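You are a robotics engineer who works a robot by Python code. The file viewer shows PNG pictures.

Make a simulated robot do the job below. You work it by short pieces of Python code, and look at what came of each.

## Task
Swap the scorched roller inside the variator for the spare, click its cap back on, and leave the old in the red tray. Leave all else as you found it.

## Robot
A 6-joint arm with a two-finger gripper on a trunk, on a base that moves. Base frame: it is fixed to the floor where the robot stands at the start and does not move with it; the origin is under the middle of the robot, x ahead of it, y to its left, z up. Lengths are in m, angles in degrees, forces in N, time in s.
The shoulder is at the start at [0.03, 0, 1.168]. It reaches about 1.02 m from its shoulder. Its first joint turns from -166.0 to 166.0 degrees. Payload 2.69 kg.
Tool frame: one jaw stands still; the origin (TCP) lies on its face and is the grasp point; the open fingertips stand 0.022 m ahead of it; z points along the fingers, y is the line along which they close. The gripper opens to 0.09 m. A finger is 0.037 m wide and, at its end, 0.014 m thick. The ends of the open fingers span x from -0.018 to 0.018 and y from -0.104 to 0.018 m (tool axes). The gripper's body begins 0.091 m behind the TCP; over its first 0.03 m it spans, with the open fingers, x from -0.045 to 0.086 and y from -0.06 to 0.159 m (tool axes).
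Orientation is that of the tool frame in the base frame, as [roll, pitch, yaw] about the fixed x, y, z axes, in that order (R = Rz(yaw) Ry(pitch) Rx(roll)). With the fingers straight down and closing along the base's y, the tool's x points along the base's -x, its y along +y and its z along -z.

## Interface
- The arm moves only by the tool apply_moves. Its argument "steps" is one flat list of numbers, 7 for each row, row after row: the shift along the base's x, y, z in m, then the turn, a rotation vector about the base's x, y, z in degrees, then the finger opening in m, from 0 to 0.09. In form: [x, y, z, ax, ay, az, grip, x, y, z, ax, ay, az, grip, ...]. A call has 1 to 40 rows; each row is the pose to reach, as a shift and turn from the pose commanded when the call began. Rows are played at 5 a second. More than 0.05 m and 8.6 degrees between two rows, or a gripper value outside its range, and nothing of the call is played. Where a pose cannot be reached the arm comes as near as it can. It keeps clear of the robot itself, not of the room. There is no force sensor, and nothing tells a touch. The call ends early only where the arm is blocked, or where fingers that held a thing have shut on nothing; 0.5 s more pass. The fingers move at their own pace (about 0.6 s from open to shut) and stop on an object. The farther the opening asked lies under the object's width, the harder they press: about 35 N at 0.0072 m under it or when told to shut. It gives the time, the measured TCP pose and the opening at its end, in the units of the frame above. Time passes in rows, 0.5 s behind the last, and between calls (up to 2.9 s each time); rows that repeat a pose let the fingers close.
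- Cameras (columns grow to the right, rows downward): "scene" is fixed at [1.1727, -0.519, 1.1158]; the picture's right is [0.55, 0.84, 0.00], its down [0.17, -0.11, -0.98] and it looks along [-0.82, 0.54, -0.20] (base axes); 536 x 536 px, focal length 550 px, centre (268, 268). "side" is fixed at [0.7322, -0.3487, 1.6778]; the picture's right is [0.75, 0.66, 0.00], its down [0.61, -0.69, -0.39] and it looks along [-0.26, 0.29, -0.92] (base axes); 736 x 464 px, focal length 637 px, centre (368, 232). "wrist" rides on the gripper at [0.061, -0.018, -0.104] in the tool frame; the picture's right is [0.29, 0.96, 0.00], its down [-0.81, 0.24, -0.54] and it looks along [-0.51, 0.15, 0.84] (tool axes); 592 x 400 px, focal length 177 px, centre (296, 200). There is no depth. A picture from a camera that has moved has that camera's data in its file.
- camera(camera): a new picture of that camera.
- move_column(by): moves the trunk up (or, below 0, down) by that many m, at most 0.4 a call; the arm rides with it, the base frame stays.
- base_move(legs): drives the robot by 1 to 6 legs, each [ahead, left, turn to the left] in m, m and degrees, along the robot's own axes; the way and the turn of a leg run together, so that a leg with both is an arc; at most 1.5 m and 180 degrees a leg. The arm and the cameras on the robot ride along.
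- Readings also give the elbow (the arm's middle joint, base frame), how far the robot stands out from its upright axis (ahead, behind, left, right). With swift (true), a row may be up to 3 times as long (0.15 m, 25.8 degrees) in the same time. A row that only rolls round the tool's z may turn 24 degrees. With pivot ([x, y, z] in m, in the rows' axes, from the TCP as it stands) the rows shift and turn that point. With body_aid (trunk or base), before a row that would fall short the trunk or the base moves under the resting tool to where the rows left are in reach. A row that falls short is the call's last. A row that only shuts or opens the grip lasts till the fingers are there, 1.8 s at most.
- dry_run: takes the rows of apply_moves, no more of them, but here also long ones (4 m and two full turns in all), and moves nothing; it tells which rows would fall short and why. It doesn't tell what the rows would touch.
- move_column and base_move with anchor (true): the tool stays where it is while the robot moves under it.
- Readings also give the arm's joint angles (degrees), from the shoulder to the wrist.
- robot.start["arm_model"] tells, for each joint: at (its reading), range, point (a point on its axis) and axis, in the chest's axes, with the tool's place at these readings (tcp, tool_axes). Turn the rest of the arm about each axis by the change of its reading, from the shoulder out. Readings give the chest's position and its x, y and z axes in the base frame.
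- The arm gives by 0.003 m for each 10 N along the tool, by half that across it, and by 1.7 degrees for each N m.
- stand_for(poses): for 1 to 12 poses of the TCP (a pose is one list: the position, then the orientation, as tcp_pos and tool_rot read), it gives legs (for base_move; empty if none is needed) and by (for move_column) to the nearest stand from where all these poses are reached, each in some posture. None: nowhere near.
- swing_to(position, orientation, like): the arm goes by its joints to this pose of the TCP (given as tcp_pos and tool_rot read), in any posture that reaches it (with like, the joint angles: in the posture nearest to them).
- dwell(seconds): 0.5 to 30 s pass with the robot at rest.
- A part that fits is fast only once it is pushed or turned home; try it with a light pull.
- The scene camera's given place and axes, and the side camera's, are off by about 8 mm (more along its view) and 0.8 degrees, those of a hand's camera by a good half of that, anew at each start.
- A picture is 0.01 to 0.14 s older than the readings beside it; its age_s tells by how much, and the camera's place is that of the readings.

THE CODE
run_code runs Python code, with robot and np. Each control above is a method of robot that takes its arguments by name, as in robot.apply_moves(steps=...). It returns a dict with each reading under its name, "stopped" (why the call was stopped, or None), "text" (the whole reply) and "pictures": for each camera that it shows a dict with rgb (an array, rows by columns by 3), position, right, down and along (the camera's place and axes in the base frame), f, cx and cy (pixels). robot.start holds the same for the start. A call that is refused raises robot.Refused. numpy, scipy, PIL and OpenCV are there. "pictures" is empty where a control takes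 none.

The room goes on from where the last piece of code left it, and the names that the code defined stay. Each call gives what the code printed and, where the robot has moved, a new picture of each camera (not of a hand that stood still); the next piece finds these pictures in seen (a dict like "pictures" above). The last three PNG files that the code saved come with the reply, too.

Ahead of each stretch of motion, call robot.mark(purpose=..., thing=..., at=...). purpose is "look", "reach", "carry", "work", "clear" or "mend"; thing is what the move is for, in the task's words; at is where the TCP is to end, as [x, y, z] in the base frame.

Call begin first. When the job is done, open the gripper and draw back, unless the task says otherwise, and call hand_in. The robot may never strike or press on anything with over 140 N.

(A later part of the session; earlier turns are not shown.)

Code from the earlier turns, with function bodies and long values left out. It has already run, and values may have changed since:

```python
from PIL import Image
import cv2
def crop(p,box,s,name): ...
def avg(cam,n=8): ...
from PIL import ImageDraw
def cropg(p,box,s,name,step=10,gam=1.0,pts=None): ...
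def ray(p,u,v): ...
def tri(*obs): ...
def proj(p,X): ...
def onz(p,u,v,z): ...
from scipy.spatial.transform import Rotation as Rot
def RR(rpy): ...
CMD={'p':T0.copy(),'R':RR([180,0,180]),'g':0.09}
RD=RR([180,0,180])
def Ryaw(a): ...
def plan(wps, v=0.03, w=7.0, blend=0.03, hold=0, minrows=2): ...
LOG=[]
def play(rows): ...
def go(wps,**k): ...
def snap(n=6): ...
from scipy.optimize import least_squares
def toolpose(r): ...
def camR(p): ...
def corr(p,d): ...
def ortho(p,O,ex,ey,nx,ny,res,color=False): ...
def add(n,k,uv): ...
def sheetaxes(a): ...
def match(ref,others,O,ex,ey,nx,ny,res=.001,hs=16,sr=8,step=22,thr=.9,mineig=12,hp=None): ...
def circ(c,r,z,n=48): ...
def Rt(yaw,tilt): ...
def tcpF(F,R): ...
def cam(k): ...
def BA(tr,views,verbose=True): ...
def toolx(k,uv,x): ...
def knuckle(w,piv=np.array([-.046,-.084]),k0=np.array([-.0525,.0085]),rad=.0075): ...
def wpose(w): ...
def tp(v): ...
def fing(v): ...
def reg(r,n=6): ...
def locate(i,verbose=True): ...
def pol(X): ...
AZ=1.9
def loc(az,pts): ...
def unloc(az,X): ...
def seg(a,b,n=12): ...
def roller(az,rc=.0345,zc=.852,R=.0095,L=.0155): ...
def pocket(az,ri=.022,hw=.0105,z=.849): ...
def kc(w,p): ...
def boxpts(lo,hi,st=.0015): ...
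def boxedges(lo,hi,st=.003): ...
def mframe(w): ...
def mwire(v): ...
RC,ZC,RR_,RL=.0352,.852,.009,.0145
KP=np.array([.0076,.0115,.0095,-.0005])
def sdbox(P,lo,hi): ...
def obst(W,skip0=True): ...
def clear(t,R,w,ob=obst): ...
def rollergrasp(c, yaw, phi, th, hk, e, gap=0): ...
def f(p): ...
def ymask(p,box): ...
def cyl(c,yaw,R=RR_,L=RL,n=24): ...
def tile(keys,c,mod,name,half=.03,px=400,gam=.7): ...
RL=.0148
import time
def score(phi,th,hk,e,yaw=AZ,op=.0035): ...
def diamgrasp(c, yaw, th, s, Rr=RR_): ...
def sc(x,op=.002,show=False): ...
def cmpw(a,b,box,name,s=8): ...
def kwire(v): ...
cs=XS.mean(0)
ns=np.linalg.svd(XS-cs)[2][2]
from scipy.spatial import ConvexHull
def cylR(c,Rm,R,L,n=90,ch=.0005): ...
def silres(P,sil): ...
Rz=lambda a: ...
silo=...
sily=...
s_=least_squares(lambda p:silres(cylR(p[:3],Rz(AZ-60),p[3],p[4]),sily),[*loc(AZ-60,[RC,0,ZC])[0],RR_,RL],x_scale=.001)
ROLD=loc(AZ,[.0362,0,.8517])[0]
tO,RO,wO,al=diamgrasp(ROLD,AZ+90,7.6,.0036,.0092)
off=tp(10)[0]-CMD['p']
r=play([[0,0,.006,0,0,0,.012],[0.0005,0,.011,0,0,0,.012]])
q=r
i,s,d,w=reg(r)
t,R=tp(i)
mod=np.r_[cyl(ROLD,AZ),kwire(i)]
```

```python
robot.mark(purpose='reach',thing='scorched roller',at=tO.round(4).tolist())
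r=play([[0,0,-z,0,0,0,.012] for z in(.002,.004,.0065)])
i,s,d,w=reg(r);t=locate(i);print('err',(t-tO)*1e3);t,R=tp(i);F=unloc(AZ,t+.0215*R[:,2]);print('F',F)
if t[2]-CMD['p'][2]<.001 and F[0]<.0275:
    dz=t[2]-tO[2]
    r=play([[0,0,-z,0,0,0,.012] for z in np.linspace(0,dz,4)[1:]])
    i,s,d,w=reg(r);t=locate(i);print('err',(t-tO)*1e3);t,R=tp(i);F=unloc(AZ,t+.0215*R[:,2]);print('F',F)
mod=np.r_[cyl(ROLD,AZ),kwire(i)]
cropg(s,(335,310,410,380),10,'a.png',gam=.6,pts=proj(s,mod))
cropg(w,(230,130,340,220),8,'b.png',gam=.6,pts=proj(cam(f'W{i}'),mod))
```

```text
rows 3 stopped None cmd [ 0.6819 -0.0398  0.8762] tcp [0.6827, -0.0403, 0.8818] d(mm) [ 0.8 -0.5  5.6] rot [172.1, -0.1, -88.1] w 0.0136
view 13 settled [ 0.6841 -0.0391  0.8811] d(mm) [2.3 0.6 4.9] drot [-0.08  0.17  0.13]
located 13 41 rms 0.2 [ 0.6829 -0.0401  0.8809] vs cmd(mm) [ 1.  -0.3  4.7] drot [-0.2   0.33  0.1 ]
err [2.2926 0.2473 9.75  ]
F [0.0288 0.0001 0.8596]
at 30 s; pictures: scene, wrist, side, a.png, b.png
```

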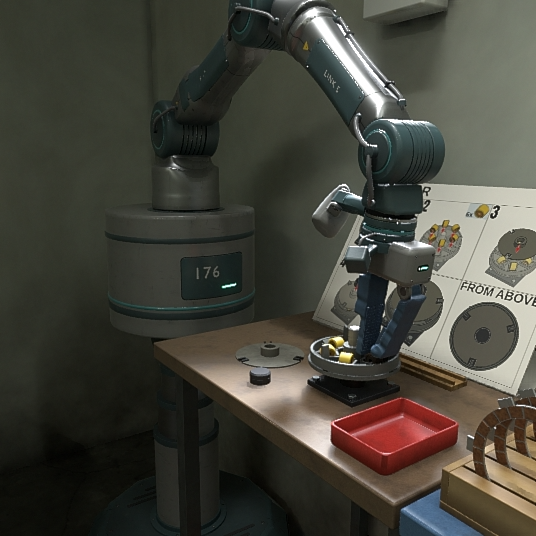

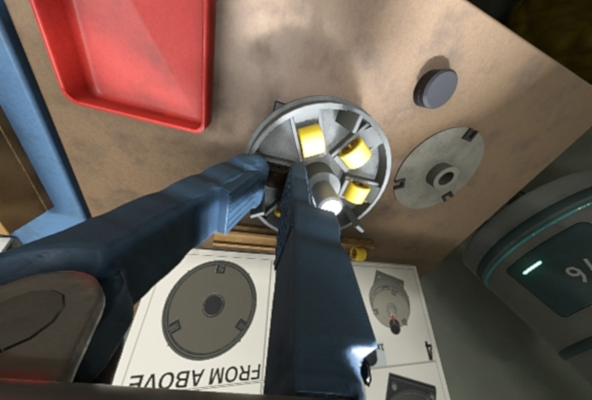

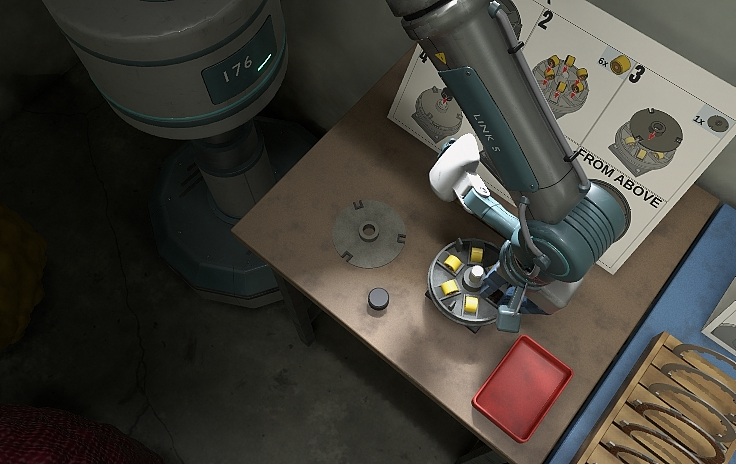

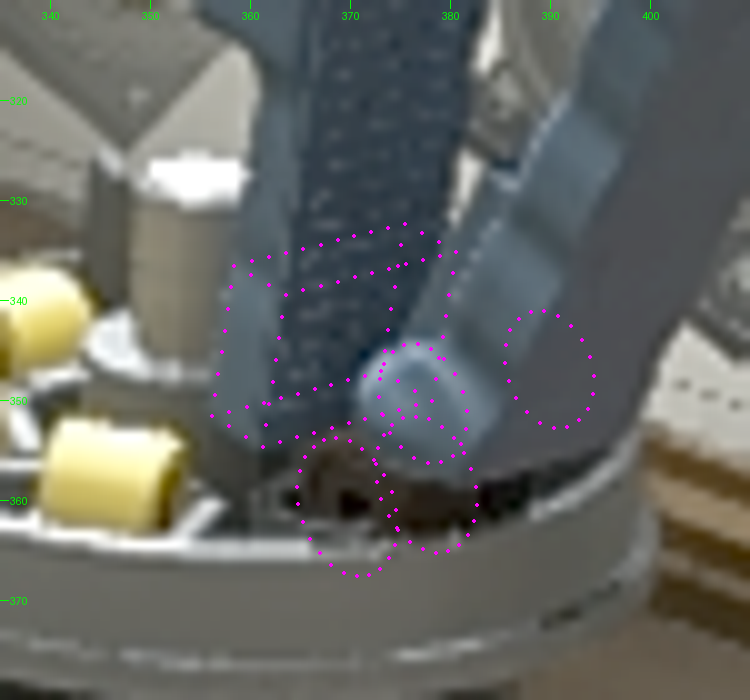

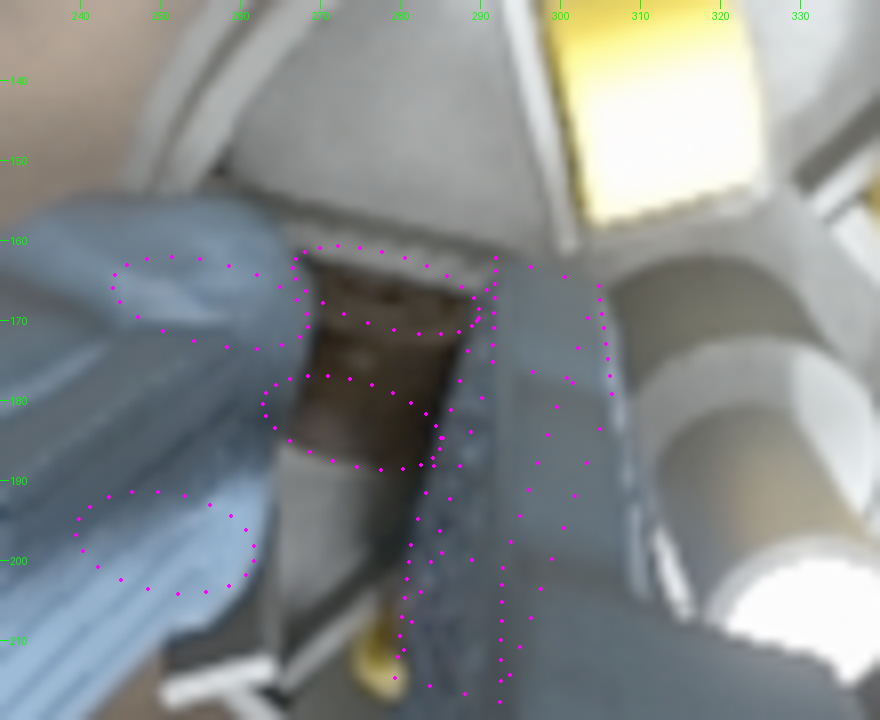

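```python
am=robot.start['arm_model']
def fk(q,r):
    T=np.eye(4)
    for j in range(7):
        a=np.array(am['axis'][j]);p=np.array(am['point'][j])
        if not a.any():continue
        Rj=Rot.from_rotvec(a/np.linalg.norm(a)*np.radians(q[j]-am['at'][j])).as_matrix();Tj=np.eye(4);Tj[:3,:3]=Rj;Tj[:3,3]=p-Rj@p;T=T@Tj
    A=np.array(r['chest axes']).T
    return np.array(r['chest position'])+A@(T[:3,:3]@am['tcp']+T[:3,3])
for c_,q in LOG:print(c_['p'],q['tcp_pos'],fk(q['joint angles'],q),q['chest position'],q['chest axes'][2][:2],q['joint angles'])
for v in(10,11,12,13):
    t,R=tp(v);e=loc(AZ,[.015,0,.8615])[0];print(v,'boss edge in tool',R.T@(e-t),'roller',R.T@(ROLD-t))
def cmpi(a,b,box,name,s=8):
    A=[np.array(Image.fromarray(cam(v)['rgb']).crop(box).convert('L').resize(((box[2]-box[0])*s,(box[3]-box[1])*s),Image.BICUBIC)).astype(np.float32) for v in(a,b)]
    G=[cv2.GaussianBlur(np.log(x+8),(0,0),3) for x in A];G=[np.hypot(*np.gradient(g)) for g in G];G=[np.clip(g/np.percentile(g,97),0,1)*255 for g in G]
    Image.fromarray(np.dstack([G[0],G[1],G[1]]).astype(np.uint8)).save(name)
cmpi('S12','S13',(300,310,410,410),'a.png',9)
cropg(cam('S13'),(290,90,460,380),4,'b.png',gam=.6)
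```

```text
[ 0.65  -0.034  0.962] [0.6511, -0.0321, 0.9636] [ 0.6484 -0.0302  0.9648] [0.0039, -0.0002, 1.1665] [0.0036, -0.0002] [3.0, 44.8, 0.0, 87.6, 0.2, 47.4, -2.9]
[ 0.6514 -0.0257  0.9008] [0.6503, -0.0263, 0.8994] [ 0.6482 -0.0241  0.901 ] [0.0042, -0.0003, 1.1665] [0.0039, -0.0003] [5.1, 51.0, 0.0, 87.3, 10.5, 42.7, -13.0]
[ 0.6512 -0.0285  0.9005] [0.6511, -0.029, 0.9007] [ 0.6485 -0.0261  0.9025] [0.0045, 0.0004, 1.1669] [0.0042, -0.0001] [5.4, 50.8, 0.0, 87.5, 10.8, 42.5, -13.5]
[ 0.6512 -0.0285  0.9285] [0.6504, -0.0301, 0.9301] [ 0.6482 -0.0279  0.9303] [0.0033, -0.0007, 1.1669] [0.0036, -0.0003] [5.4, 48.3, 0.0, 87.4, 10.0, 45.1, -12.6]
[ 0.565  -0.122   0.8215] [0.563, -0.1243, 0.8226] [ 0.5615 -0.121   0.824 ] [0.0035, -0.0004, 1.1671] [0.0035, -0.0008] [15.9, 53.3, 0.0, 100.2, 13.9, 29.0, -28.3]
[ 0.564  -0.12    0.8225] [0.5637, -0.1216, 0.8221] [ 0.5609 -0.1202  0.8252] [0.0035, -0.0005, 1.1671] [0.0035, -0.0009] [15.8, 53.1, 0.0, 100.4, 13.8, 29.0, -28.1]
[ 0.6512 -0.0253  0.889 ] [0.6502, -0.0262, 0.8882] [ 0.6489 -0.026   0.892 ] [0.0048, -0.0014, 1.1679] [0.0039, -0.0003] [5.5, 52.1, 0.0, 87.1, 11.9, 42.0, -14.5]
[ 0.652  -0.0268  0.8867] [0.6516, -0.0283, 0.8878] [ 0.6504 -0.0278  0.8903] [0.0046, -0.0014, 1.1679] [0.0037, -0.0003] [5.7, 52.5, 0.0, 86.6, 12.1, 42.2, -14.7]
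[ 0.652  -0.0268  0.9317] [0.6519, -0.0274, 0.9321] [ 0.6494 -0.0267  0.9349] [0.0049, -0.0014, 1.1679] [0.004, -0.0003] [5.7, 48.1, 0.0, 87.2, 11.6, 46.0, -13.8]
[ 0.485  -0.051   0.8258] [0.4857, -0.0516, 0.8265] [ 0.4848 -0.0498  0.828 ] [0.0052, -0.0004, 1.1675] [0.0034, -0.0005] [10.5, 47.1, 0.0, 117.7, 25.4, 18.4, -34.9]
[ 0.485  -0.049   0.8278] [0.4837, -0.0493, 0.8271] [ 0.4839 -0.0479  0.8292] [0.005, -0.0004, 1.1675] [0.0032, -0.0005] [10.2, 46.8, 0.0, 118.2, 25.7, 17.8, -34.9]
[ 0.6824 -0.0401  0.8951] [0.682, -0.0406, 0.8958] [ 0.6809 -0.0383  0.8976] [0.0053, -0.0001, 1.1679] [0.0041, -0.0002] [3.3, 58.6, 0.0, 71.5, -0.7, 56.9, -94.8]
[ 0.6814 -0.0398  0.8717] [0.6847, -0.0409, 0.8793] [ 0.6818 -0.0389  0.8813] [0.004, 0.0002, 1.1676] [0.0033, -0.0001] [3.3, 60.7, 0.0, 70.0, -0.9, 56.8, -94.7]
[ 0.6819 -0.0398  0.8827] [0.681, -0.0404, 0.8839] [ 0.6784 -0.0372  0.8843] [0.0042, 0.0005, 1.1669] [0.004, -0.0002] [3.2, 59.9, 0.0, 71.0, -0.9, 56.7, -94.6]
[ 0.6819 -0.0398  0.8762] [0.6827, -0.0403, 0.8818] [ 0.6806 -0.0372  0.8818] [0.0039, 0.0006, 1.167] [0.0037, -0.0001] [3.2, 60.5, 0.0, 70.2, -0.9, 56.9, -94.6]
10 boss edge in tool [-0.0003  0.0112  0.0348] roller [-0.0002 -0.0111  0.0418]
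11 boss edge in tool [-0.001  0.015  0.02 ] roller [-0.001  -0.0074  0.0269]
12 boss edge in tool [-0.0001  0.0111  0.0232] roller [-0.0001 -0.0113  0.03  ]
13 boss edge in tool [0.0001 0.014  0.0215] roller [ 0.0001 -0.0084  0.0283]
at 30 s; pictures: a.png, b.png
```

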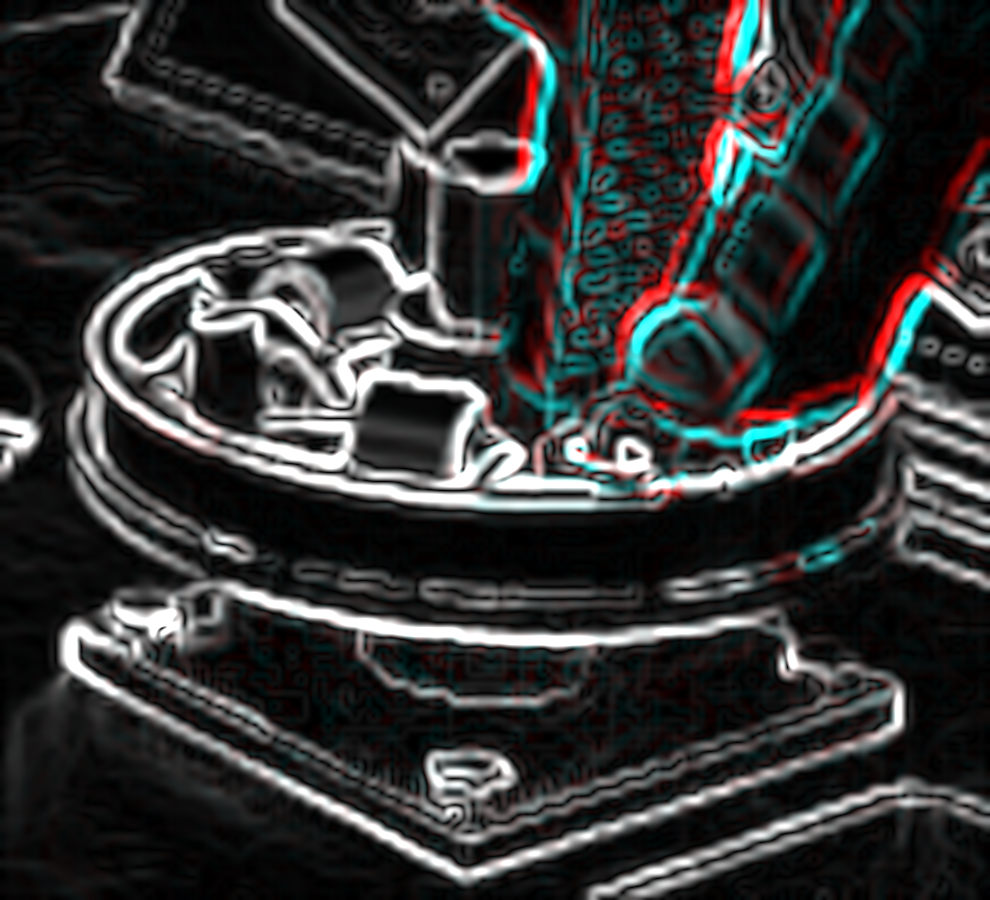

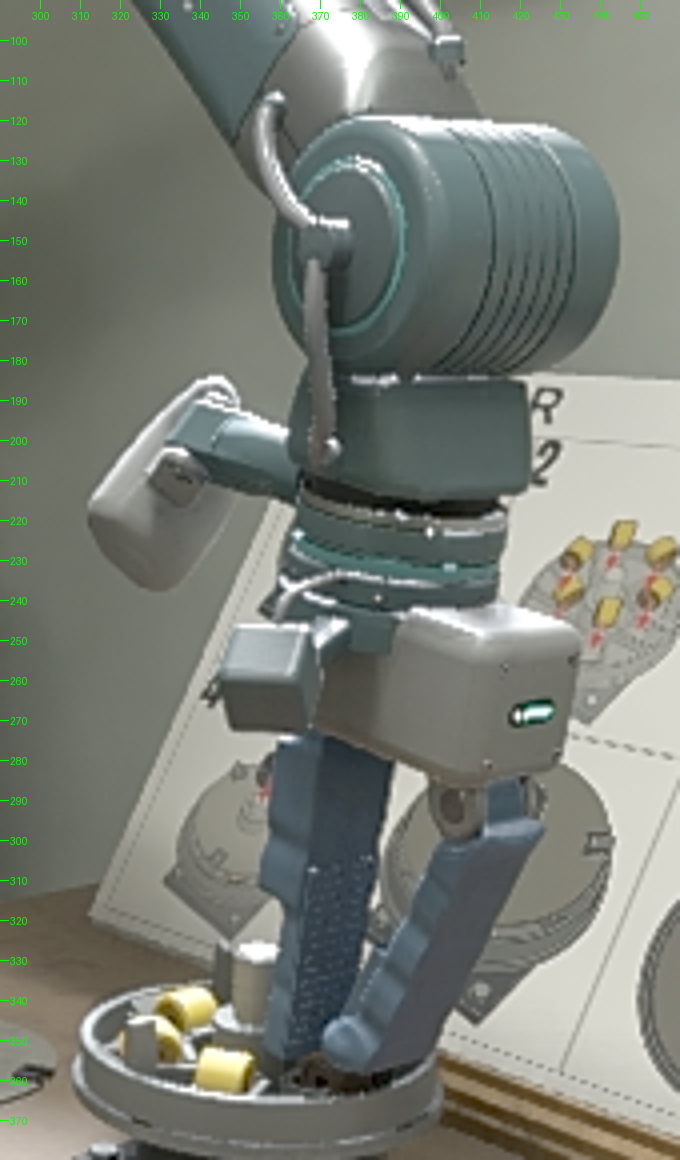

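```python
import os
from scipy.ndimage import map_coordinates
from scipy.optimize import differential_evolution
RC,ZC,RR_,RL=.0361,.8517,.0093,.0143
def rot2(P,a):
    a=np.radians(a);return np.c_[P[:,0]*np.cos(a)-P[:,1]*np.sin(a),P[:,0]*np.sin(a)+P[:,1]*np.cos(a),P[:,2]]
def obstL(W):
    rz=np.c_[np.hypot(W[:,0],W[:,1]),W[:,2]]
    o={'rim':sdbox(rz,[.0553,.80],[.059,.855]),'boss':sdbox(rz,[-1,.80],[.015,.8615]),'shaft':sdbox(rz,[-1,.80],[.0082,.886]),'floor':sdbox(rz,[-1,.80],[.061,.843])}
    o['rib']=np.min([sdbox(rot2(W,-a),[.0465,-.0014,.80],[.0575,.0014,.871]) for a in(30,-90,150)],0)
    wl=[];nb=[]
    for k in(0,1,-1):
        Lc=rot2(W,-60*k);La=Lc.copy();La[:,1]=np.abs(La[:,1])
        wl+= [sdbox(La,[.022,.0083,.80],[.056,.011,.8494]),sdbox(Lc,[.022,-.011,.80],[.026,.011,.8494])]
        if k: nb.append(sdbox(np.c_[np.hypot(Lc[:,0]-RC,Lc[:,2]-ZC),Lc[:,1]],[-1,-RL/2],[RR_+.0002,RL/2]))
        else: o['ramp']=np.maximum(sdbox(Lc,[.04,-.0085,.80],[.056,.0085,.855]),((Lc[:,2]-.855)-(Lc[:,0]-.0553)*.8)/np.hypot(1,.8))
    o['wall']=np.min(wl,0);o['nb']=np.min(nb,0)
    return o
g0=np.array([-.02,-.07,.835]);gs=.0007
G=np.stack(np.meshgrid(*[g0[j]+gs*np.arange(n) for j,n in enumerate((140,200,90))],indexing='ij'),-1)
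SDF=np.min(list(obstL(G.reshape(-1,3)).values()),0).reshape(G.shape[:3]).astype(np.float32)
a=np.radians(np.arange(-75,75,2.));c0=np.zeros(2)
OP={'rim':np.r_[np.c_[.0553*np.cos(a),.0553*np.sin(a),a*0+.855],np.c_[.059*np.cos(a),.059*np.sin(a),a*0+.855]],'boss':circ(c0,.015,.8615,48),'shaft':circ(c0,.0082,.886,24),
'rib':np.concatenate([rot2(boxedges([.0465,-.0014,.845],[.0575,.0014,.871],.006),q) for q in(30,-90)]),
'nb':np.concatenate([rot2(cyl([RC,0,ZC],0,RR_,RL,32),60*k) for k in(1,-1,2,-2,3)])}
OP['nb']=OP['nb'][OP['nb'][:,2]>.848]
OPA=np.concatenate(list(OP.values()))
RS=cylR([0,0,0],np.eye(3),RR_,RL,n=72,ch=.0005)
def setmodel(hwf=.0185,hwm=.0185,back=-.0132,t1=.0142,t2=.018):
    global FB,MB,FE,ME
    FB=[([-hwf,0,-.09],[hwf,t1,.022]),([-hwf,0,-.09],[hwf,t2,.016])];MB=[([-hwm,back,-.08],[hwm,.002,.0005])]
    FE=np.concatenate([boxedges([l[0],l[1],-.02],h,.002) for l,h in FB]);FE=FE[FE[:,2]>-.0199]
    ME=np.concatenate([boxedges([l[0],l[1],-.04],h,.002) for l,h in MB]);ME=ME[ME[:,2]>-.0399]
KX=np.outer(np.linspace(-KP[1],KP[1],24),[1,0,0])
def sdroll(P):
    r=np.hypot(P[...,0],P[...,2]);q=np.stack([r-(RR_-.0005),np.abs(P[...,1])-(RL/2-.0005)],-1);return np.linalg.norm(np.maximum(q,0),axis=-1)+np.minimum(q.max(-1),0)-.0005
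WS=np.linspace(.026,.004,45);KS=np.array([kc(w,KP) for w in WS])
def contact(R,e,zc):
    Pt=RS@R; y=-Pt[:,1].max(); ct=np.array([e,y,zc]); Pt=Pt+ct
    D=sdroll((KS[:,None]+KX[None]-ct)@R.T)-KP[0];m=D.min(1);j=np.argmax(m<0)
    if m[j]>=0 or j==0:return None,m.min()
    w=WS[j-1]+(WS[j]-WS[j-1])*m[j-1]/(m[j-1]-m[j])
    K=kc(w,KP)+KX;Kl=(K-ct)@R.T;D=sdroll(Kl);sel=D<D.min()+.00005;Kl=Kl[sel];K=K[sel]
    n=np.stack([sdroll(Kl+h)-sdroll(Kl-h) for h in np.eye(3)*1e-5],-1);n/=np.linalg.norm(n,axis=1)[:,None];n=n@R
    A=K-KP[0]*n;B=Pt[Pt[:,1]>-.00005]
    L=A[:,None]-B[None];L/=np.linalg.norm(L,axis=-1)[...,None]
    ang=np.degrees(np.arccos(np.clip(np.minimum((L*n[:,None]).sum(-1),-L[...,1]),-1,1)))
    pm=np.minimum(.016-np.abs(B[:,0]),.0215-B[:,2])
    cost=ang+np.maximum(0,.0012-pm)[None]*1e4
    ia,ib=np.unravel_index(cost.argmin(),cost.shape)
    return (ct,w,cost[ia,ib],R@(A[ia]-ct),R@(B[ib]-ct)),0
def clr(t,R,w,op=.002,det=False):
    P=[FE];K=[]
    fr=[mframe(w),mframe(w+op)]
    for c,Rm in fr:P.append(c+ME@Rm.T);K.append(c+KX[::2]);K.append(c+KX[-1:])
    if det:
        o={}
        for n,Q,rad in(('fix',P[0],0),('mov',np.r_[P[1],P[2]],0),('kn',np.concatenate(K),KP[0])):
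            for k,v in obstL(t+Q@R.T).items():o[n+'-'+k]=v.min()-rad
        for k,Q in OP.items():
            Q=(Q-t)@R
            o['fix-'+k]=min([o['fix-'+k]]+[sdbox(Q,*b).min() for b in FB]);o['mov-'+k]=min([o['mov-'+k]]+[sdbox((Q-c)@Rm,*MB[0]).min() for c,Rm in fr])
        return {k:round(float(v)*1e3,1) for k,v in o.items() if v<.0025}
    P=np.concatenate(P);K=np.concatenate(K);W=t+np.r_[P,K]@R.T
    d=map_coordinates(SDF,((W-g0)/gs).T,order=1,mode='nearest');d[len(P):]-=KP[0]
    Q=(OPA-t)@R
    return min([d.min()]+[sdbox(Q,*b).min() for b in FB]+[sdbox((Q-c)@Rm,*MB[0]).min() for c,Rm in fr])
def Rp(yaw,phi,th):return Rot.from_euler('xyz',[th,phi,yaw],degrees=True).as_matrix()@RD
def cost(x,want=.0007,show=False):
    R=Rp(*x[:3]);c,m=contact(R,x[3]*1e-3,x[4]*1e-3)
    if c is None:return 300+m*1e3
    ct,w,ang,A,B=c;t=np.array([RC,0,ZC])-R@ct;cl=clr(t,R,w)
    if show:print(np.round(x,1),'ang',round(ang,1),'w',round(w,4),'A',(A*1e3).round(1),'B',(B*1e3).round(1),'up',(-R[:,2]).round(2),clr(t,R,w,det=True))
    return ang+max(0,want-cl)*3e4
setmodel();t0=time.time();cost([0,-33,23,14,14],show=True);print(time.time()-t0,os.cpu_count())
t0=time.time()
for yr,pr in[((-50,50),(-80,0)),((-50,50),(0,85))]:
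    s_=differential_evolution(cost,[yr,pr,(-10,45),(-22,22),(4,22)],popsize=12,maxiter=70,seed=1,polish=False,tol=1e-3);cost(s_.x,show=True);print(time.time()-t0)
```

```text
[  0 -33  23  14  14] ang 27.0 w 0.0149 A [ 1.3 -7.1  2.6] B [-3.7  7.2  8. ] up [-0.5  -0.39  0.77] {'fix-shaft': 0.2, 'fix-rib': -2.4, 'fix-wall': 0.2, 'fix-nb': 2.0, 'mov-rim': -2.5, 'mov-floor': -1.0, 'mov-wall': 0.4, 'mov-nb': -0.9, 'kn-rim': -1.1, 'kn-ramp': 1.0, 'kn-wall': -1.4}
0.006878852844238281 2
[ -1.6 -27.1  25.8  15.5  21.9] ang 25.5 w 0.0096 A [-1.6 -7.1  8.9] B [-2.3  7.2  8.5] up [-0.42 -0.42  0.8 ] {'fix-rib': 0.7, 'mov-nb': 0.8}
5.424541473388672
[ -1.2  41.1  27.7 -15.3  22. ] ang 28.3 w 0.0093 A [ 3.4 -7.1  8.4] B [5.  7.1 7.2] up [ 0.57 -0.48  0.67] {'fix-rib': 0.7, 'mov-rim': 1.1, 'mov-nb': 2.2}
10.895213603973389
at 30 s; pictures: none, as the robot has not moved
```

```python
print(toolx('D0',(33.5,330),-.0158),toolx('D0',(16,310),.0158),toolx('W0',(62,124),.0158),toolx('D0',(43,323),-.0185),toolx('W0',(105,133),.0185))
c,Rm=mframe(.0902);print(c,c+Rm@[0,-.013,0])
t,R=tp(0)
P=np.r_[c+boxedges([-.0158,-.013,-.07],[.0158,.002,0.0003])@Rm.T];mod=np.r_[t+P@R.T,kwire(0)]
cropg(cam('D0'),(0,200,150,345),7.5,'a.png',gam=.45,pts=proj(cam('D0'),mod))
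cropg(cam('S0'),(35,170,95,260),12,'b.png',gam=.45,pts=proj(cam('S0'),t+np.r_[boxedges([-.0185,0,-.09],[.0185,.018,.022],.005)]@R.T))
cropg(cam('W0'),(0,100,160,290),5.5,'c.png',gam=.45,pts=proj(cam('W0'),mod))
```

```text
[-0.0158 -0.1097 -0.0081] [ 0.0158 -0.1085 -0.0094] [ 0.0158 -0.1076 -0.0114] [-0.0185 -0.0978 -0.0105] [ 0.0185 -0.0871 -0.0147]
[ 0.     -0.0983 -0.0063] [ 0.     -0.1096 -0.0127]
at 30 s; pictures: a.png, b.png, c.png
```

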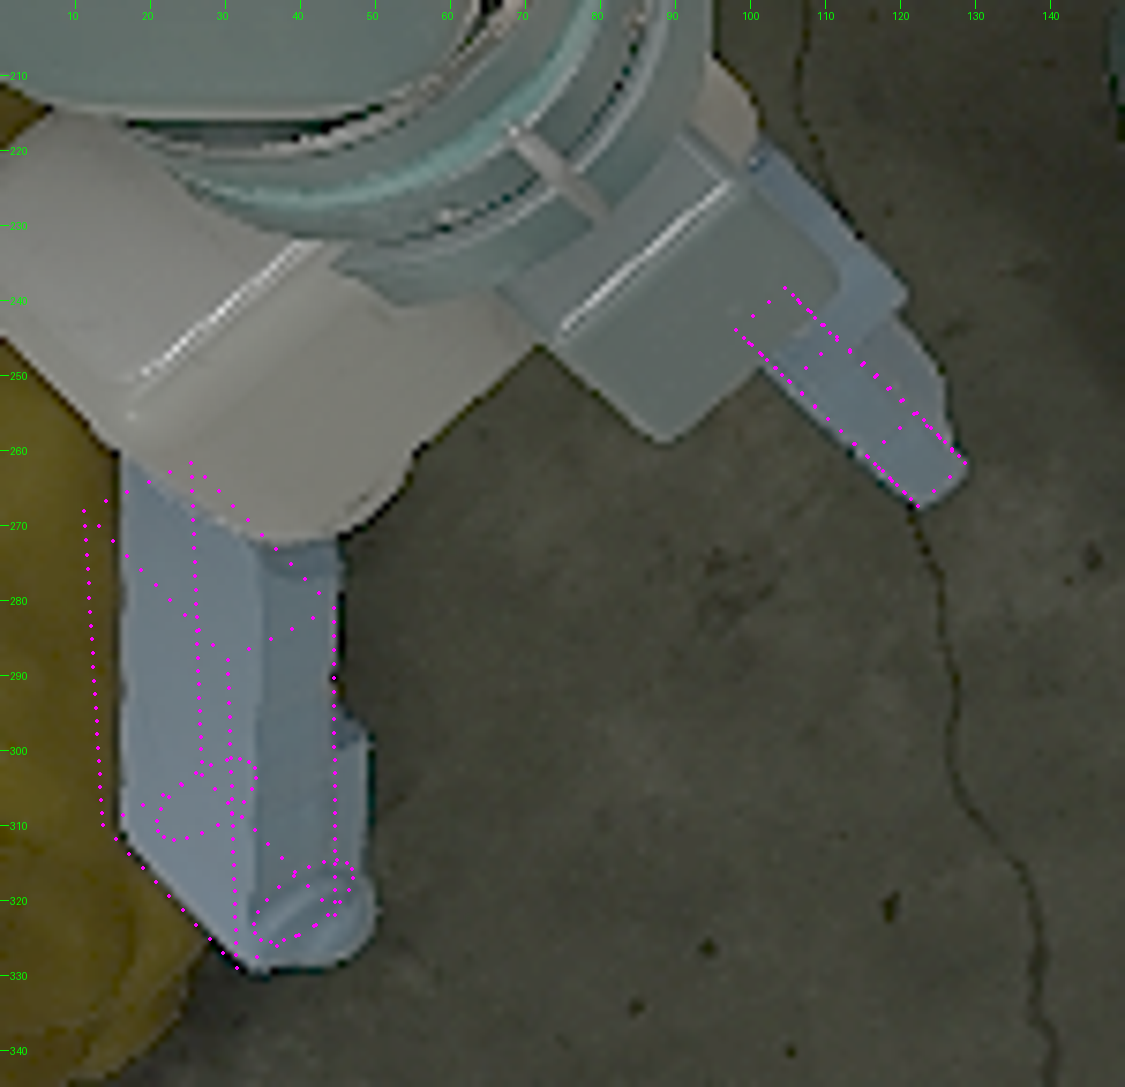

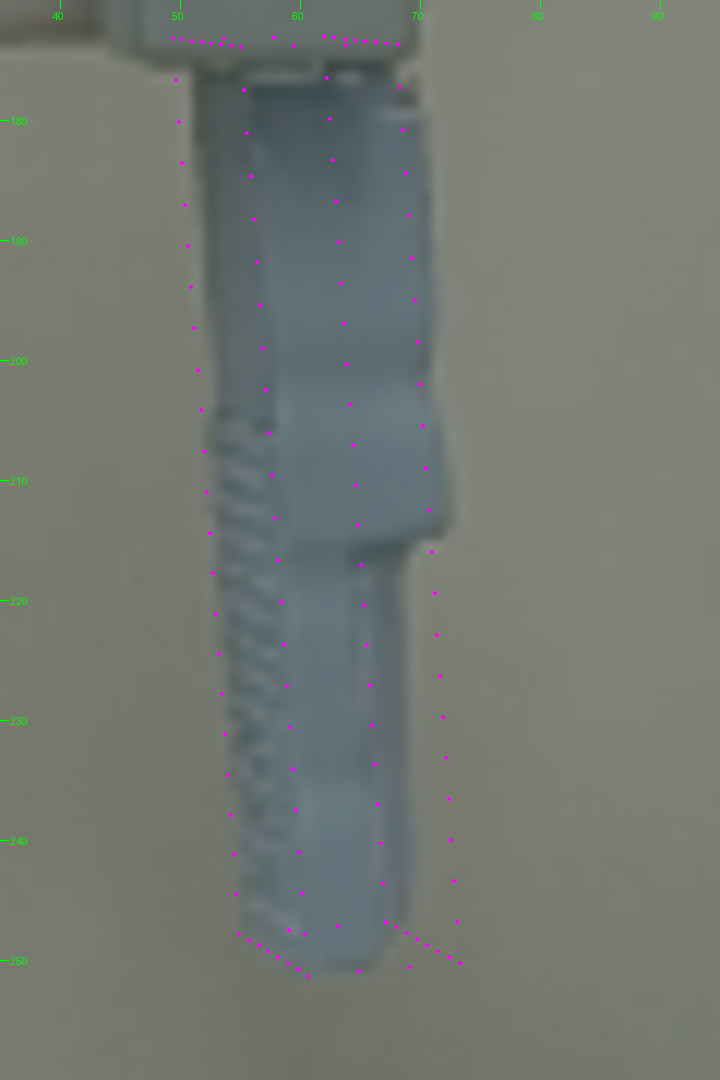

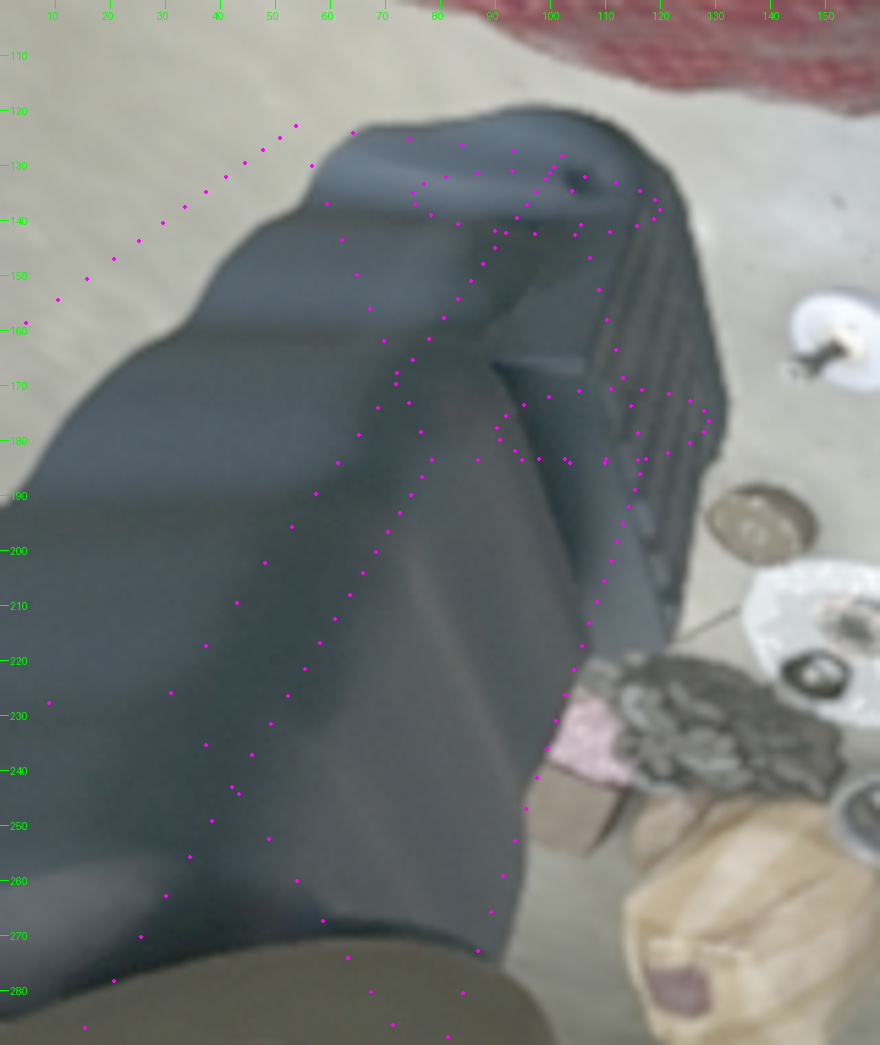

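```python
def toolortho(k,O,ex_,ey_,nx,ny,res,gam=.5):
    t,R=tp(int(k[1:]));a=ortho(cam(k),t+R@np.array(O),R@np.array(ex_),R@np.array(ey_),nx,ny,res,True).astype(float)
    lo,hi=np.percentile(a,1),np.percentile(a,97);a=(np.clip((a-lo)/(hi-lo),0,1)**gam*255).astype(np.uint8)
    im=Image.fromarray(a);d=ImageDraw.Draw(im)
    for x in range(0,nx,50):
        for y in range(0,ny,50):d.point((x,y),fill=(255,0,255));d.ellipse([x-1,y-1,x+1,y+1],fill=(255,0,255))
    for x in range(0,nx,50):d.text((x,2),str(round((np.dot(O,ex_)+x*res)*1e3)),fill=(0,255,0))
    for y in range(0,ny,50):d.text((2,y),str(round((np.dot(O,ey_)+y*res)*1e3)),fill=(0,255,0))
    return np.array(im)
Image.fromarray(np.hstack([toolortho('S0',[0,-.01,-.04],[0,1,0],[0,0,1],400,750,.0001,.8),toolortho('D0',[.045,-.01,.015],[0,1,0],[-1,0,0],400,750,.0001,.8),toolortho('D10',[-.045,-.01,.015],[0,1,0],[1,0,0],400,750,.0001,.5)])).save('a.png')
cropg(cam('D12'),(470,260,510,305),22,'b.png',gam=.55)
```

```text
at 30 s; pictures: a.png, b.png
```

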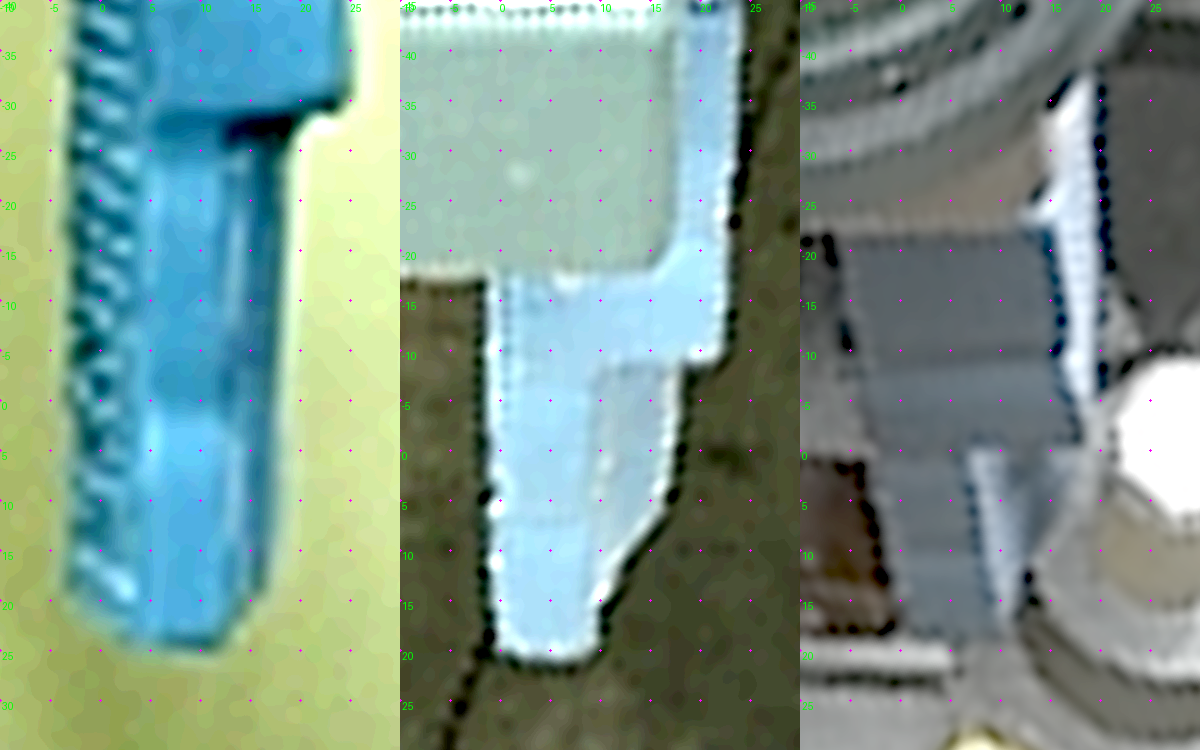

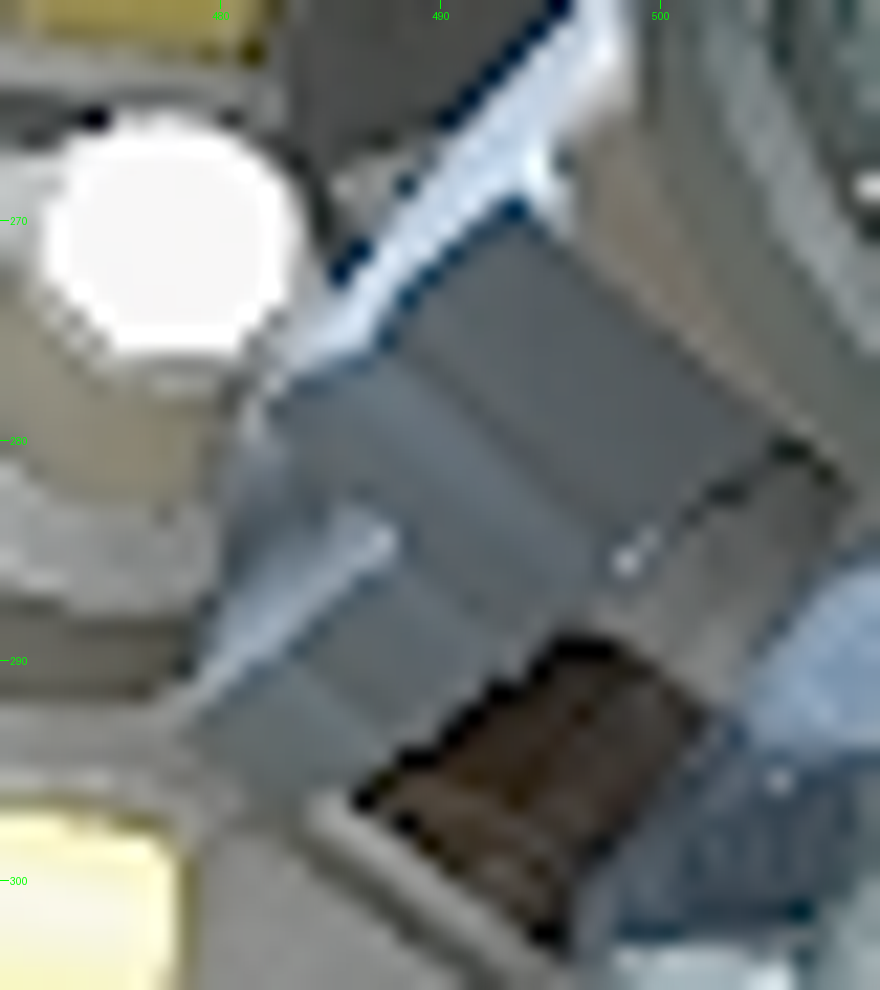

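```python
RC,ZC,RR_,RL=.0361,.8516,.0096,.0146
KP=np.array([.0073,.0113,.0095,-.0002]);KX=np.outer(np.linspace(-KP[1],KP[1],24),[1,0,0]);KS=np.array([kc(w,KP) for w in WS])
RS=cylR([0,0,0],np.eye(3),RR_,RL,n=120,ch=.0005)
SDF=np.min(list(obstL(G.reshape(-1,3)).values()),0).reshape(G.shape[:3]).astype(np.float32)
OP['nb']=np.concatenate([rot2(cyl([RC,0,ZC],0,RR_,RL,32),60*k) for k in(1,-1,2,-2,3)]);OP['nb']=OP['nb'][OP['nb'][:,2]>.848];OPA=np.concatenate(list(OP.values()))
FB=[([-.0158,0,-.09],[.0158,.0097,.0218]),([-.0185,0,-.09],[.0185,.022,-.031])];MB=[([-.0158,-.0125,-.08],[.0158,.002,.0005])]
FE=boxedges([-.0158,0,-.02],[.0158,.0097,.0218],.002);FE=FE[FE[:,2]>-.0199]
ME=boxedges([-.0158,-.0125,-.04],[.0158,.002,.0005],.002);ME=ME[ME[:,2]>-.0399]
RID=np.array([[x,.0098,z] for x in(-.0035,0,.0035) for z in np.arange(.0145,-.03,-.003)]);RIDR=.008
def clr(t,R,w,op=.002,det=False):
    P=[FE];K=[]
    fr=[mframe(w),mframe(w+op)]
    for c,Rm in fr:P.append(c+ME@Rm.T);K.append(c+KX[::2]);K.append(c+KX[-1:])
    if det:
        o={}
        for n,Q,rad in(('fix',P[0],0),('ridge',RID,RIDR),('mov',np.r_[P[1],P[2]],0),('kn',np.concatenate(K),KP[0])):
            for k,v in obstL(t+Q@R.T).items():o[n+'-'+k]=v.min()-rad
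        for k,Q in OP.items():
            Q=(Q-t)@R
            o['fix-'+k]=min([o['fix-'+k]]+[sdbox(Q,*b).min() for b in FB]);o['mov-'+k]=min([o['mov-'+k]]+[sdbox((Q-c)@Rm,*MB[0]).min() for c,Rm in fr])
        return {k:round(float(v)*1e3,1) for k,v in o.items() if v<.0025}
    P=np.concatenate(P);K=np.concatenate(K);W=t+np.r_[P,K,RID]@R.T
    d=map_coordinates(SDF,((W-g0)/gs).T,order=1,mode='nearest');d[len(P):len(P)+len(K)]-=KP[0];d[len(P)+len(K):]-=RIDR
    Q=(OPA-t)@R
    return min([d.min()]+[sdbox(Q,*b).min() for b in FB]+[sdbox((Q-c)@Rm,*MB[0]).min() for c,Rm in fr])
def cost(x,want=.0006,show=False,up=.001):
    R=Rp(*x[:3]);c,m=contact(R,x[3]*1e-3,x[4]*1e-3)
    if c is None:return 300+m*1e3
    ct,w,ang,A,B=c;t=np.array([RC,0,ZC])-R@ct;cl=clr(t,R,w)
    c2,_=contact(R,ct[0]-up*R[2,0],ct[2]-up*R[2,2]);a2=90 if c2 is None else c2[2]
    if show:print(np.round(x,1),'ang',round(ang,1),round(a2,1),'w',round(w,4),'A',(A*1e3).round(1),'B',(B*1e3).round(1),'up',(-R[:,2]).round(2),clr(t,R,w,det=True))
    return max(ang,a2)+max(0,want-cl)*3e4
t0=time.time();SOL=[]
for yr,pr in[((-50,50),(-80,0)),((-50,50),(0,85)),((50,130),(-80,0)),((50,130),(0,80)),((130,230),(-80,0)),((130,230),(0,80)),((230,310),(-80,0)),((230,310),(0,80))]:
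    s_=differential_evolution(cost,[yr,pr,(-10,45),(-22,22),(4,25)],popsize=12,maxiter=60,seed=1,polish=False,tol=1e-3);cost(s_.x,show=True);SOL.append(s_.x)
print(time.time()-t0)
```

```text
[-11.1 -29.2  13.   18.6  16.3] ang 11.8 12.1 w 0.0139 A [ 0.2 -7.3  9.1] B [1.4 7.3 9. ] up [-0.51 -0.13  0.85] {'fix-rim': 2.0, 'fix-ramp': 2.2, 'fix-wall': 0.6, 'ridge-rim': 1.7, 'ridge-rib': 0.6, 'mov-nb': 1.4}
[ 11.7  54.8  14.6 -19.8  11. ] ang 6.1 6.1 w 0.0144 A [-1.2 -7.3  7.5] B [-1.4  7.3  9. ] up [ 0.83 -0.09  0.56] {'fix-shaft': 0.7, 'fix-wall': 0.7, 'ridge-rib': 0.6, 'ridge-nb': 1.0, 'mov-rim': 2.3, 'mov-nb': 0.9}
[ 80.5 -32.2   8.5  19.2  16.2] ang 29.3 34.8 w 0.014 A [7.3 0.3 6.2] B [-9.6  6.8  0.5] up [ 0.06 -0.54  0.84] {'fix-boss': 2.3, 'fix-wall': 0.6, 'fix-nb': 1.0, 'ridge-boss': 0.6, 'ridge-nb': 0.6, 'mov-rim': 0.6, 'mov-ramp': 1.5, 'kn-rim': 0.8, 'kn-rib': 1.5, 'kn-ramp': 0.8}
[ 64.   62.4   5.  -15.2  22.1] ang 38.9 46.7 w 0.0114 A [7.4 6.8 6.1] B [-9.5  6.8  1.5] up [0.47 0.75 0.46] {'fix-boss': 2.0, 'fix-rib': 1.5, 'fix-wall': 2.3, 'ridge-boss': 0.6, 'mov-rim': 0.5, 'mov-ramp': 1.1, 'kn-rim': 1.0, 'kn-ramp': 1.1}
[135.5 -60.5  -1.1  15.5  19.4] ang 30.2 31.0 w 0.0141 A [7.7 0.4 5.8] B [-9.1 -7.3 -0. ] up [ 0.61 -0.62  0.49] {'fix-boss': 2.1, 'fix-shaft': 0.7, 'fix-wall': 0.6, 'ridge-boss': 1.4, 'ridge-nb': 1.2, 'mov-rim': 0.6, 'mov-ramp': 1.0, 'kn-rim': 0.6, 'kn-ramp': 0.6}
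[186.4  63.2   2.1 -21.4  15.4] ang 34.4 34.5 w 0.0138 A [-3.1  7.2  8.9] B [ 7.6 -7.3  5. ] up [-0.89 -0.06  0.45] {'fix-shaft': 2.1, 'mov-rib': 0.6, 'mov-nb': 0.6, 'kn-rib': 0.8}
[231.1 -54.9   3.8  18.2  20.1] ang 52.1 63.0 w 0.0163 A [-4.1  7.2  8.5] B [ 9.5 -6.8  1.5] up [0.46 0.68 0.57] {'fix-rim': 0.6, 'mov-shaft': 0.6, 'mov-nb': 0.6}
[306.7  56.2   4.2 -17.7  19.9] ang 43.6 53.1 w 0.0167 A [-4.7 -7.2  8.1] B [9.5 6.8 1.5] up [ 0.44 -0.71  0.56] {'fix-rim': 0.3, 'fix-rib': 0.8, 'fix-ramp': 1.8, 'ridge-rib': 0.5, 'mov-shaft': 0.4, 'mov-nb': 0.3}
40.76647591590881
at 30 s; pictures: none, as the robot has not moved
```

```python
def contact(R,e,zc):
    Pt=RS@R+[e,0,zc]; ins=(np.abs(Pt[:,0])<.0153)&(Pt[:,2]<.0213)
    if not ins.any():return None,.05
    y=-Pt[ins,1].max(); over=Pt[:,1].max()+y; ct=np.array([e,y,zc]); Pt=Pt[ins]+[0,y,0]
    D=sdroll((KS[:,None]+KX[None]-ct)@R.T)-KP[0];m=D.min(1);j=np.argmax(m<0)
    if m[j]>=0 or j==0:return None,m.min()
    w=WS[j-1]+(WS[j]-WS[j-1])*m[j-1]/(m[j-1]-m[j])
    K=kc(w,KP)+KX;Kl=(K-ct)@R.T;D=sdroll(Kl);sel=D<D.min()+.00002;Kl=Kl[sel];K=K[sel]
    n=np.stack([sdroll(Kl+h)-sdroll(Kl-h) for h in np.eye(3)*1e-5],-1);n/=np.linalg.norm(n,axis=1)[:,None];n=n@R
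    A=K-KP[0]*n;B=Pt[Pt[:,1]>-.00002]
    L=A[:,None]-B[None];L/=np.linalg.norm(L,axis=-1)[...,None]
    ang=np.degrees(np.arccos(np.clip(np.minimum((L*n[:,None]).sum(-1),-L[...,1]),-1,1)))+np.sqrt(over*1e3)*15
    ia,ib=np.unravel_index(ang.argmin(),ang.shape)
    return (ct,w,ang[ia,ib],R@(A[ia]-ct),R@(B[ib]-ct)),0
ERR=np.array([[0,0,0],[.001,0,.0015],[-.001,0,.0015],[0,0,.003]])
def cost(x,want=.0007,show=False):
    R=Rp(*x[:3]);c,m=contact(R,x[3]*1e-3,x[4]*1e-3)
    if c is None:return 300+m*1e3
    ct,w,ang,A,B=c;t=np.array([RC,0,ZC])-R@ct;cl=clr(t,R,w,.0025);an=[ang]
    for e_ in ERR[1:]:
        q=ct-R.T@e_;c2,_=contact(R,q[0],q[2]);an.append(90 if c2 is None else c2[2])
    if show:print(np.round(x,1),'ang',np.round(an),'w',round(w,4),'A',(A*1e3).round(1),'B',(B*1e3).round(1),'K',((R@(kc(w,KP)+[KP[1],0,0]-ct))*1e3).round(1),'up',(-R[:,2]).round(2),clr(t,R,w,.0025,det=True))
    return max(an)*.6+np.mean(an)*.4+max(0,want-cl)*3e4
SOL2=[]
for want in(.0003,.0007,.0011,.0015):
    s_=differential_evolution(cost,[(-25,10),(-50,-15),(3,28),(10,23),(10,25)],args=(want,),popsize=10,maxiter=60,seed=2,polish=False,tol=1e-3);cost(s_.x,want,show=True);SOL2.append(s_.x)
```

```text
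[-11.4 -32.   16.5  18.4  15.1] ang [ 9. 14. 14. 15.] w 0.0141 A [ 0.6 -7.3  7.8] B [1.  7.3 9.1] K [  0.6 -14.6   7.8] up [-0.55 -0.18  0.81] {'fix-rim': 2.3, 'fix-wall': 0.3, 'ridge-rim': 2.3, 'ridge-rib': 0.3, 'mov-rim': 1.9, 'mov-nb': 0.5}
[-10.8 -28.   17.5  17.7  16. ] ang [11. 16. 16. 16.] w 0.0139 A [ 0.4 -7.3  7.9] B [1.  7.3 9.1] K [  0.4 -14.6   7.9] up [-0.5  -0.21  0.84] {'fix-rim': 2.2, 'fix-ramp': 2.5, 'fix-wall': 0.7, 'ridge-rib': 0.7, 'mov-rim': 1.4, 'mov-nb': 0.7}
[-10.8 -26.3  18.   17.9  16.3] ang [13. 17. 16. 19.] w 0.0138 A [ 0.6 -7.3  8.2] B [1.  7.3 9.1] K [  0.6 -14.6   8.2] up [-0.47 -0.22  0.85] {'fix-rim': 2.2, 'fix-ramp': 2.4, 'fix-wall': 1.1, 'ridge-rib': 1.1, 'mov-rim': 1.1, 'mov-nb': 1.1}
[-11.3 -27.   17.9  18.7  16.4] ang [15. 20. 16. 25.] w 0.0136 A [ 1.  -7.3  8.7] B [1.4 7.3 9. ] K [  1.  -14.6   8.7] up [-0.48 -0.22  0.85] {'fix-wall': 1.5, 'ridge-rib': 1.5, 'mov-rim': 1.5, 'mov-nb': 1.5}
at 30 s; pictures: none, as the robot has not moved
```

```python
xE=np.array([-10.8,-26.3,18.,17.9,16.3]);RE=Rp(*xE[:3]);(ctE,wE,_,_,_),_=contact(RE,xE[3]*1e-3,xE[4]*1e-3);tE=np.array([RC,0,ZC])-RE@ctE
def L2W(t,R):return loc(AZ,t)[0],Rz(AZ)@R
def W2L(t,R):return unloc(AZ,t),Rz(-AZ)@R
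def rollclr(t,R,w,c=None):
    c=np.array([RC,0,ZC]) if c is None else c
    Q=(RS+c-t)@R;return round(sdbox(Q,*FB[0]).min()*1e3,1),round((sdroll(t+(kc(w,KP)+KX)@R.T-c).min()-KP[0])*1e3,1)
for dirn in([0,0,1],[0,-.08,1],[-.1,-.08,1]):
    print(dirn)
    for h in(0,.001,.002,.004,.006,.009,.012,.016,.02):
        t=tE+h*np.array(dirn);print(' ',h,rollclr(t,RE,.0168),clr(t,RE,.0168,0,det=True))
tW,RW=L2W(tE,RE);print(tW,Rot.from_matrix(RW).as_euler('xyz',degrees=True),ctE,wE)
from scipy.spatial.transform import Slerp
def mixR(A,B,f):return Slerp([0,1],Rot.from_matrix([A,B]))(f).as_matrix()
BODY=np.r_[boxpts([.04,-.045,-.14],[.09,.012,-.088],.006),boxpts([-.045,-.062,-.14],[.04,.03,-.088],.008),boxpts([-.07,.11,-.19],[.02,.168,-.095],.01),boxpts([-.055,-.055,-.3],[.055,.055,-.14],.015)]
def sheetd(W):
    n=ns*np.sign(-ns[1]);return ((W-cs)@n).min()
def pathcheck(rows):
    out=[]
    for q in rows:
        R=Rot.from_rotvec(q[3:6],degrees=True).as_matrix()@CMD['R'];t=CMD['p']+q[:3];c,Rm=mframe(max(q[6],.014))
        W=t+np.r_[FE,c+ME@Rm.T]@R.T;K=t+np.r_[c+KX,RID]@R.T;Bd=t+BODY@R.T
        f=min(min(v.min() for v in obstL(unloc(AZ,W)).values()),min(v.min() for v in obstL(unloc(AZ,K)).values())-.008)
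        out.append((f,min(v.min() for v in obstL(unloc(AZ,Bd)).values()),sheetd(np.r_[W,Bd]),min(W[:,2].min(),K[:,2].min()-.008)-.7995))
    print('fingers/body/sheet/table mm');print((np.array(out).T*1e3).round(0).astype(int))
    print(robot.dry_run(steps=[float(x) for x in np.ravel(rows)])['text'])
R_=CMD['R']
wps=[(CMD['p']+[.002,0,.014],None,None),(CMD['p']+[.006,0,.046],mixR(R_,RW,.15),None),(tW+[0,-.002,.048],mixR(R_,RW,.85),.017),(tW+[0,-.0015,.024],RW,.017),(tW+[0,-.001,.014],RW,.017)]
rows=plan(wps,v=.014,w=8.3,blend=.008);pathcheck(rows)
```

```text
[0, 0, 1]
  0 (np.float64(-0.0), np.float64(2.7)) {'fix-rim': 2.2, 'fix-ramp': 2.4, 'fix-wall': 1.1, 'ridge-rib': 1.1, 'mov-rim': 0.9, 'mov-nb': 0.8, 'kn-rim': 2.2}
  0.001 (np.float64(0.3), np.float64(2.7)) {'fix-wall': 2.1, 'ridge-rib': 1.1, 'mov-rim': 1.6, 'mov-nb': 1.3}
  0.002 (np.float64(0.6), np.float64(2.7)) {'ridge-rib': 1.1, 'mov-rim': 2.4, 'mov-nb': 1.7}
  0.004 (np.float64(1.1), np.float64(2.8)) {'ridge-rib': 1.2}
  0.006 (np.float64(1.7), np.float64(3.3)) {'ridge-rib': 1.3}
  0.009 (np.float64(2.6), np.float64(4.6)) {'ridge-rib': 1.8}
  0.012 (np.float64(3.9), np.float64(6.4)) {}
  0.016 (np.float64(6.9), np.float64(9.4)) {}
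  0.02 (np.float64(10.4), np.float64(12.7)) {}
[0, -0.08, 1]
  0 (np.float64(-0.0), np.float64(2.7)) {'fix-rim': 2.2, 'fix-ramp': 2.4, 'fix-wall': 1.1, 'ridge-rib': 1.1, 'mov-rim': 0.9, 'mov-nb': 0.8, 'kn-rim': 2.2}
  0.001 (np.float64(0.2), np.float64(2.8)) {'fix-wall': 2.1, 'ridge-rib': 1.2, 'mov-rim': 1.6, 'mov-nb': 1.3}
  0.002 (np.float64(0.4), np.float64(2.9)) {'ridge-rib': 1.3, 'mov-rim': 2.3, 'mov-nb': 1.7}
  0.004 (np.float64(0.8), np.float64(3.1)) {'ridge-rib': 1.5}
  0.006 (np.float64(1.2), np.float64(3.8)) {'ridge-rib': 1.8}
  0.009 (np.float64(1.9), np.float64(5.2)) {'ridge-rib': 2.4}
  0.012 (np.float64(3.3), np.float64(7.1)) {}
  0.016 (np.float64(6.4), np.float64(10.2)) {}
  0.02 (np.float64(10.0), np.float64(13.5)) {}
[-0.1, -0.08, 1]
  0 (np.float64(-0.0), np.float64(2.7)) {'fix-rim': 2.2, 'fix-ramp': 2.4, 'fix-wall': 1.1, 'ridge-rib': 1.1, 'mov-rim': 0.9, 'mov-nb': 0.8, 'kn-rim': 2.2}
  0.001 (np.float64(0.2), np.float64(2.8)) {'fix-wall': 2.1, 'ridge-rib': 1.1, 'mov-rim': 1.6, 'mov-nb': 1.2}
  0.002 (np.float64(0.4), np.float64(2.9)) {'ridge-rib': 1.2, 'mov-rim': 2.4, 'mov-nb': 1.6}
  0.004 (np.float64(0.8), np.float64(3.1)) {'ridge-rib': 1.3, 'mov-nb': 2.5}
  0.006 (np.float64(1.2), np.float64(3.8)) {'ridge-rib': 1.5}
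  0.009 (np.float64(1.8), np.float64(5.2)) {'ridge-rib': 1.9}
  0.012 (np.float64(3.0), np.float64(7.1)) {}
  0.016 (np.float64(6.0), np.float64(10.2)) {}
  0.02 (np.float64(9.6), np.float64(13.5)) {}
[ 0.6956 -0.0373  0.8761] [162.   26.3 171.1] [ 0.0179 -0.0096  0.0163] 0.013792504768057764
fingers/body/sheet/table mm
[[  0   5   7  15  19  19  20  21  22  24  26  29  28  23  10   4   4]
 [ 86  95 107 120 122 122 121 118 116 113 109 105 100  92  78  70  66]
 [144 149 155 160 155 147 140 134 131 130 131 134 131 124 116 111 108]
 [ 59  68  81  93  97  98  98  99  99  98  98  97  95  91  78  68  64]]
every row is in reach
at 30 s; pictures: scene, wrist, side
```

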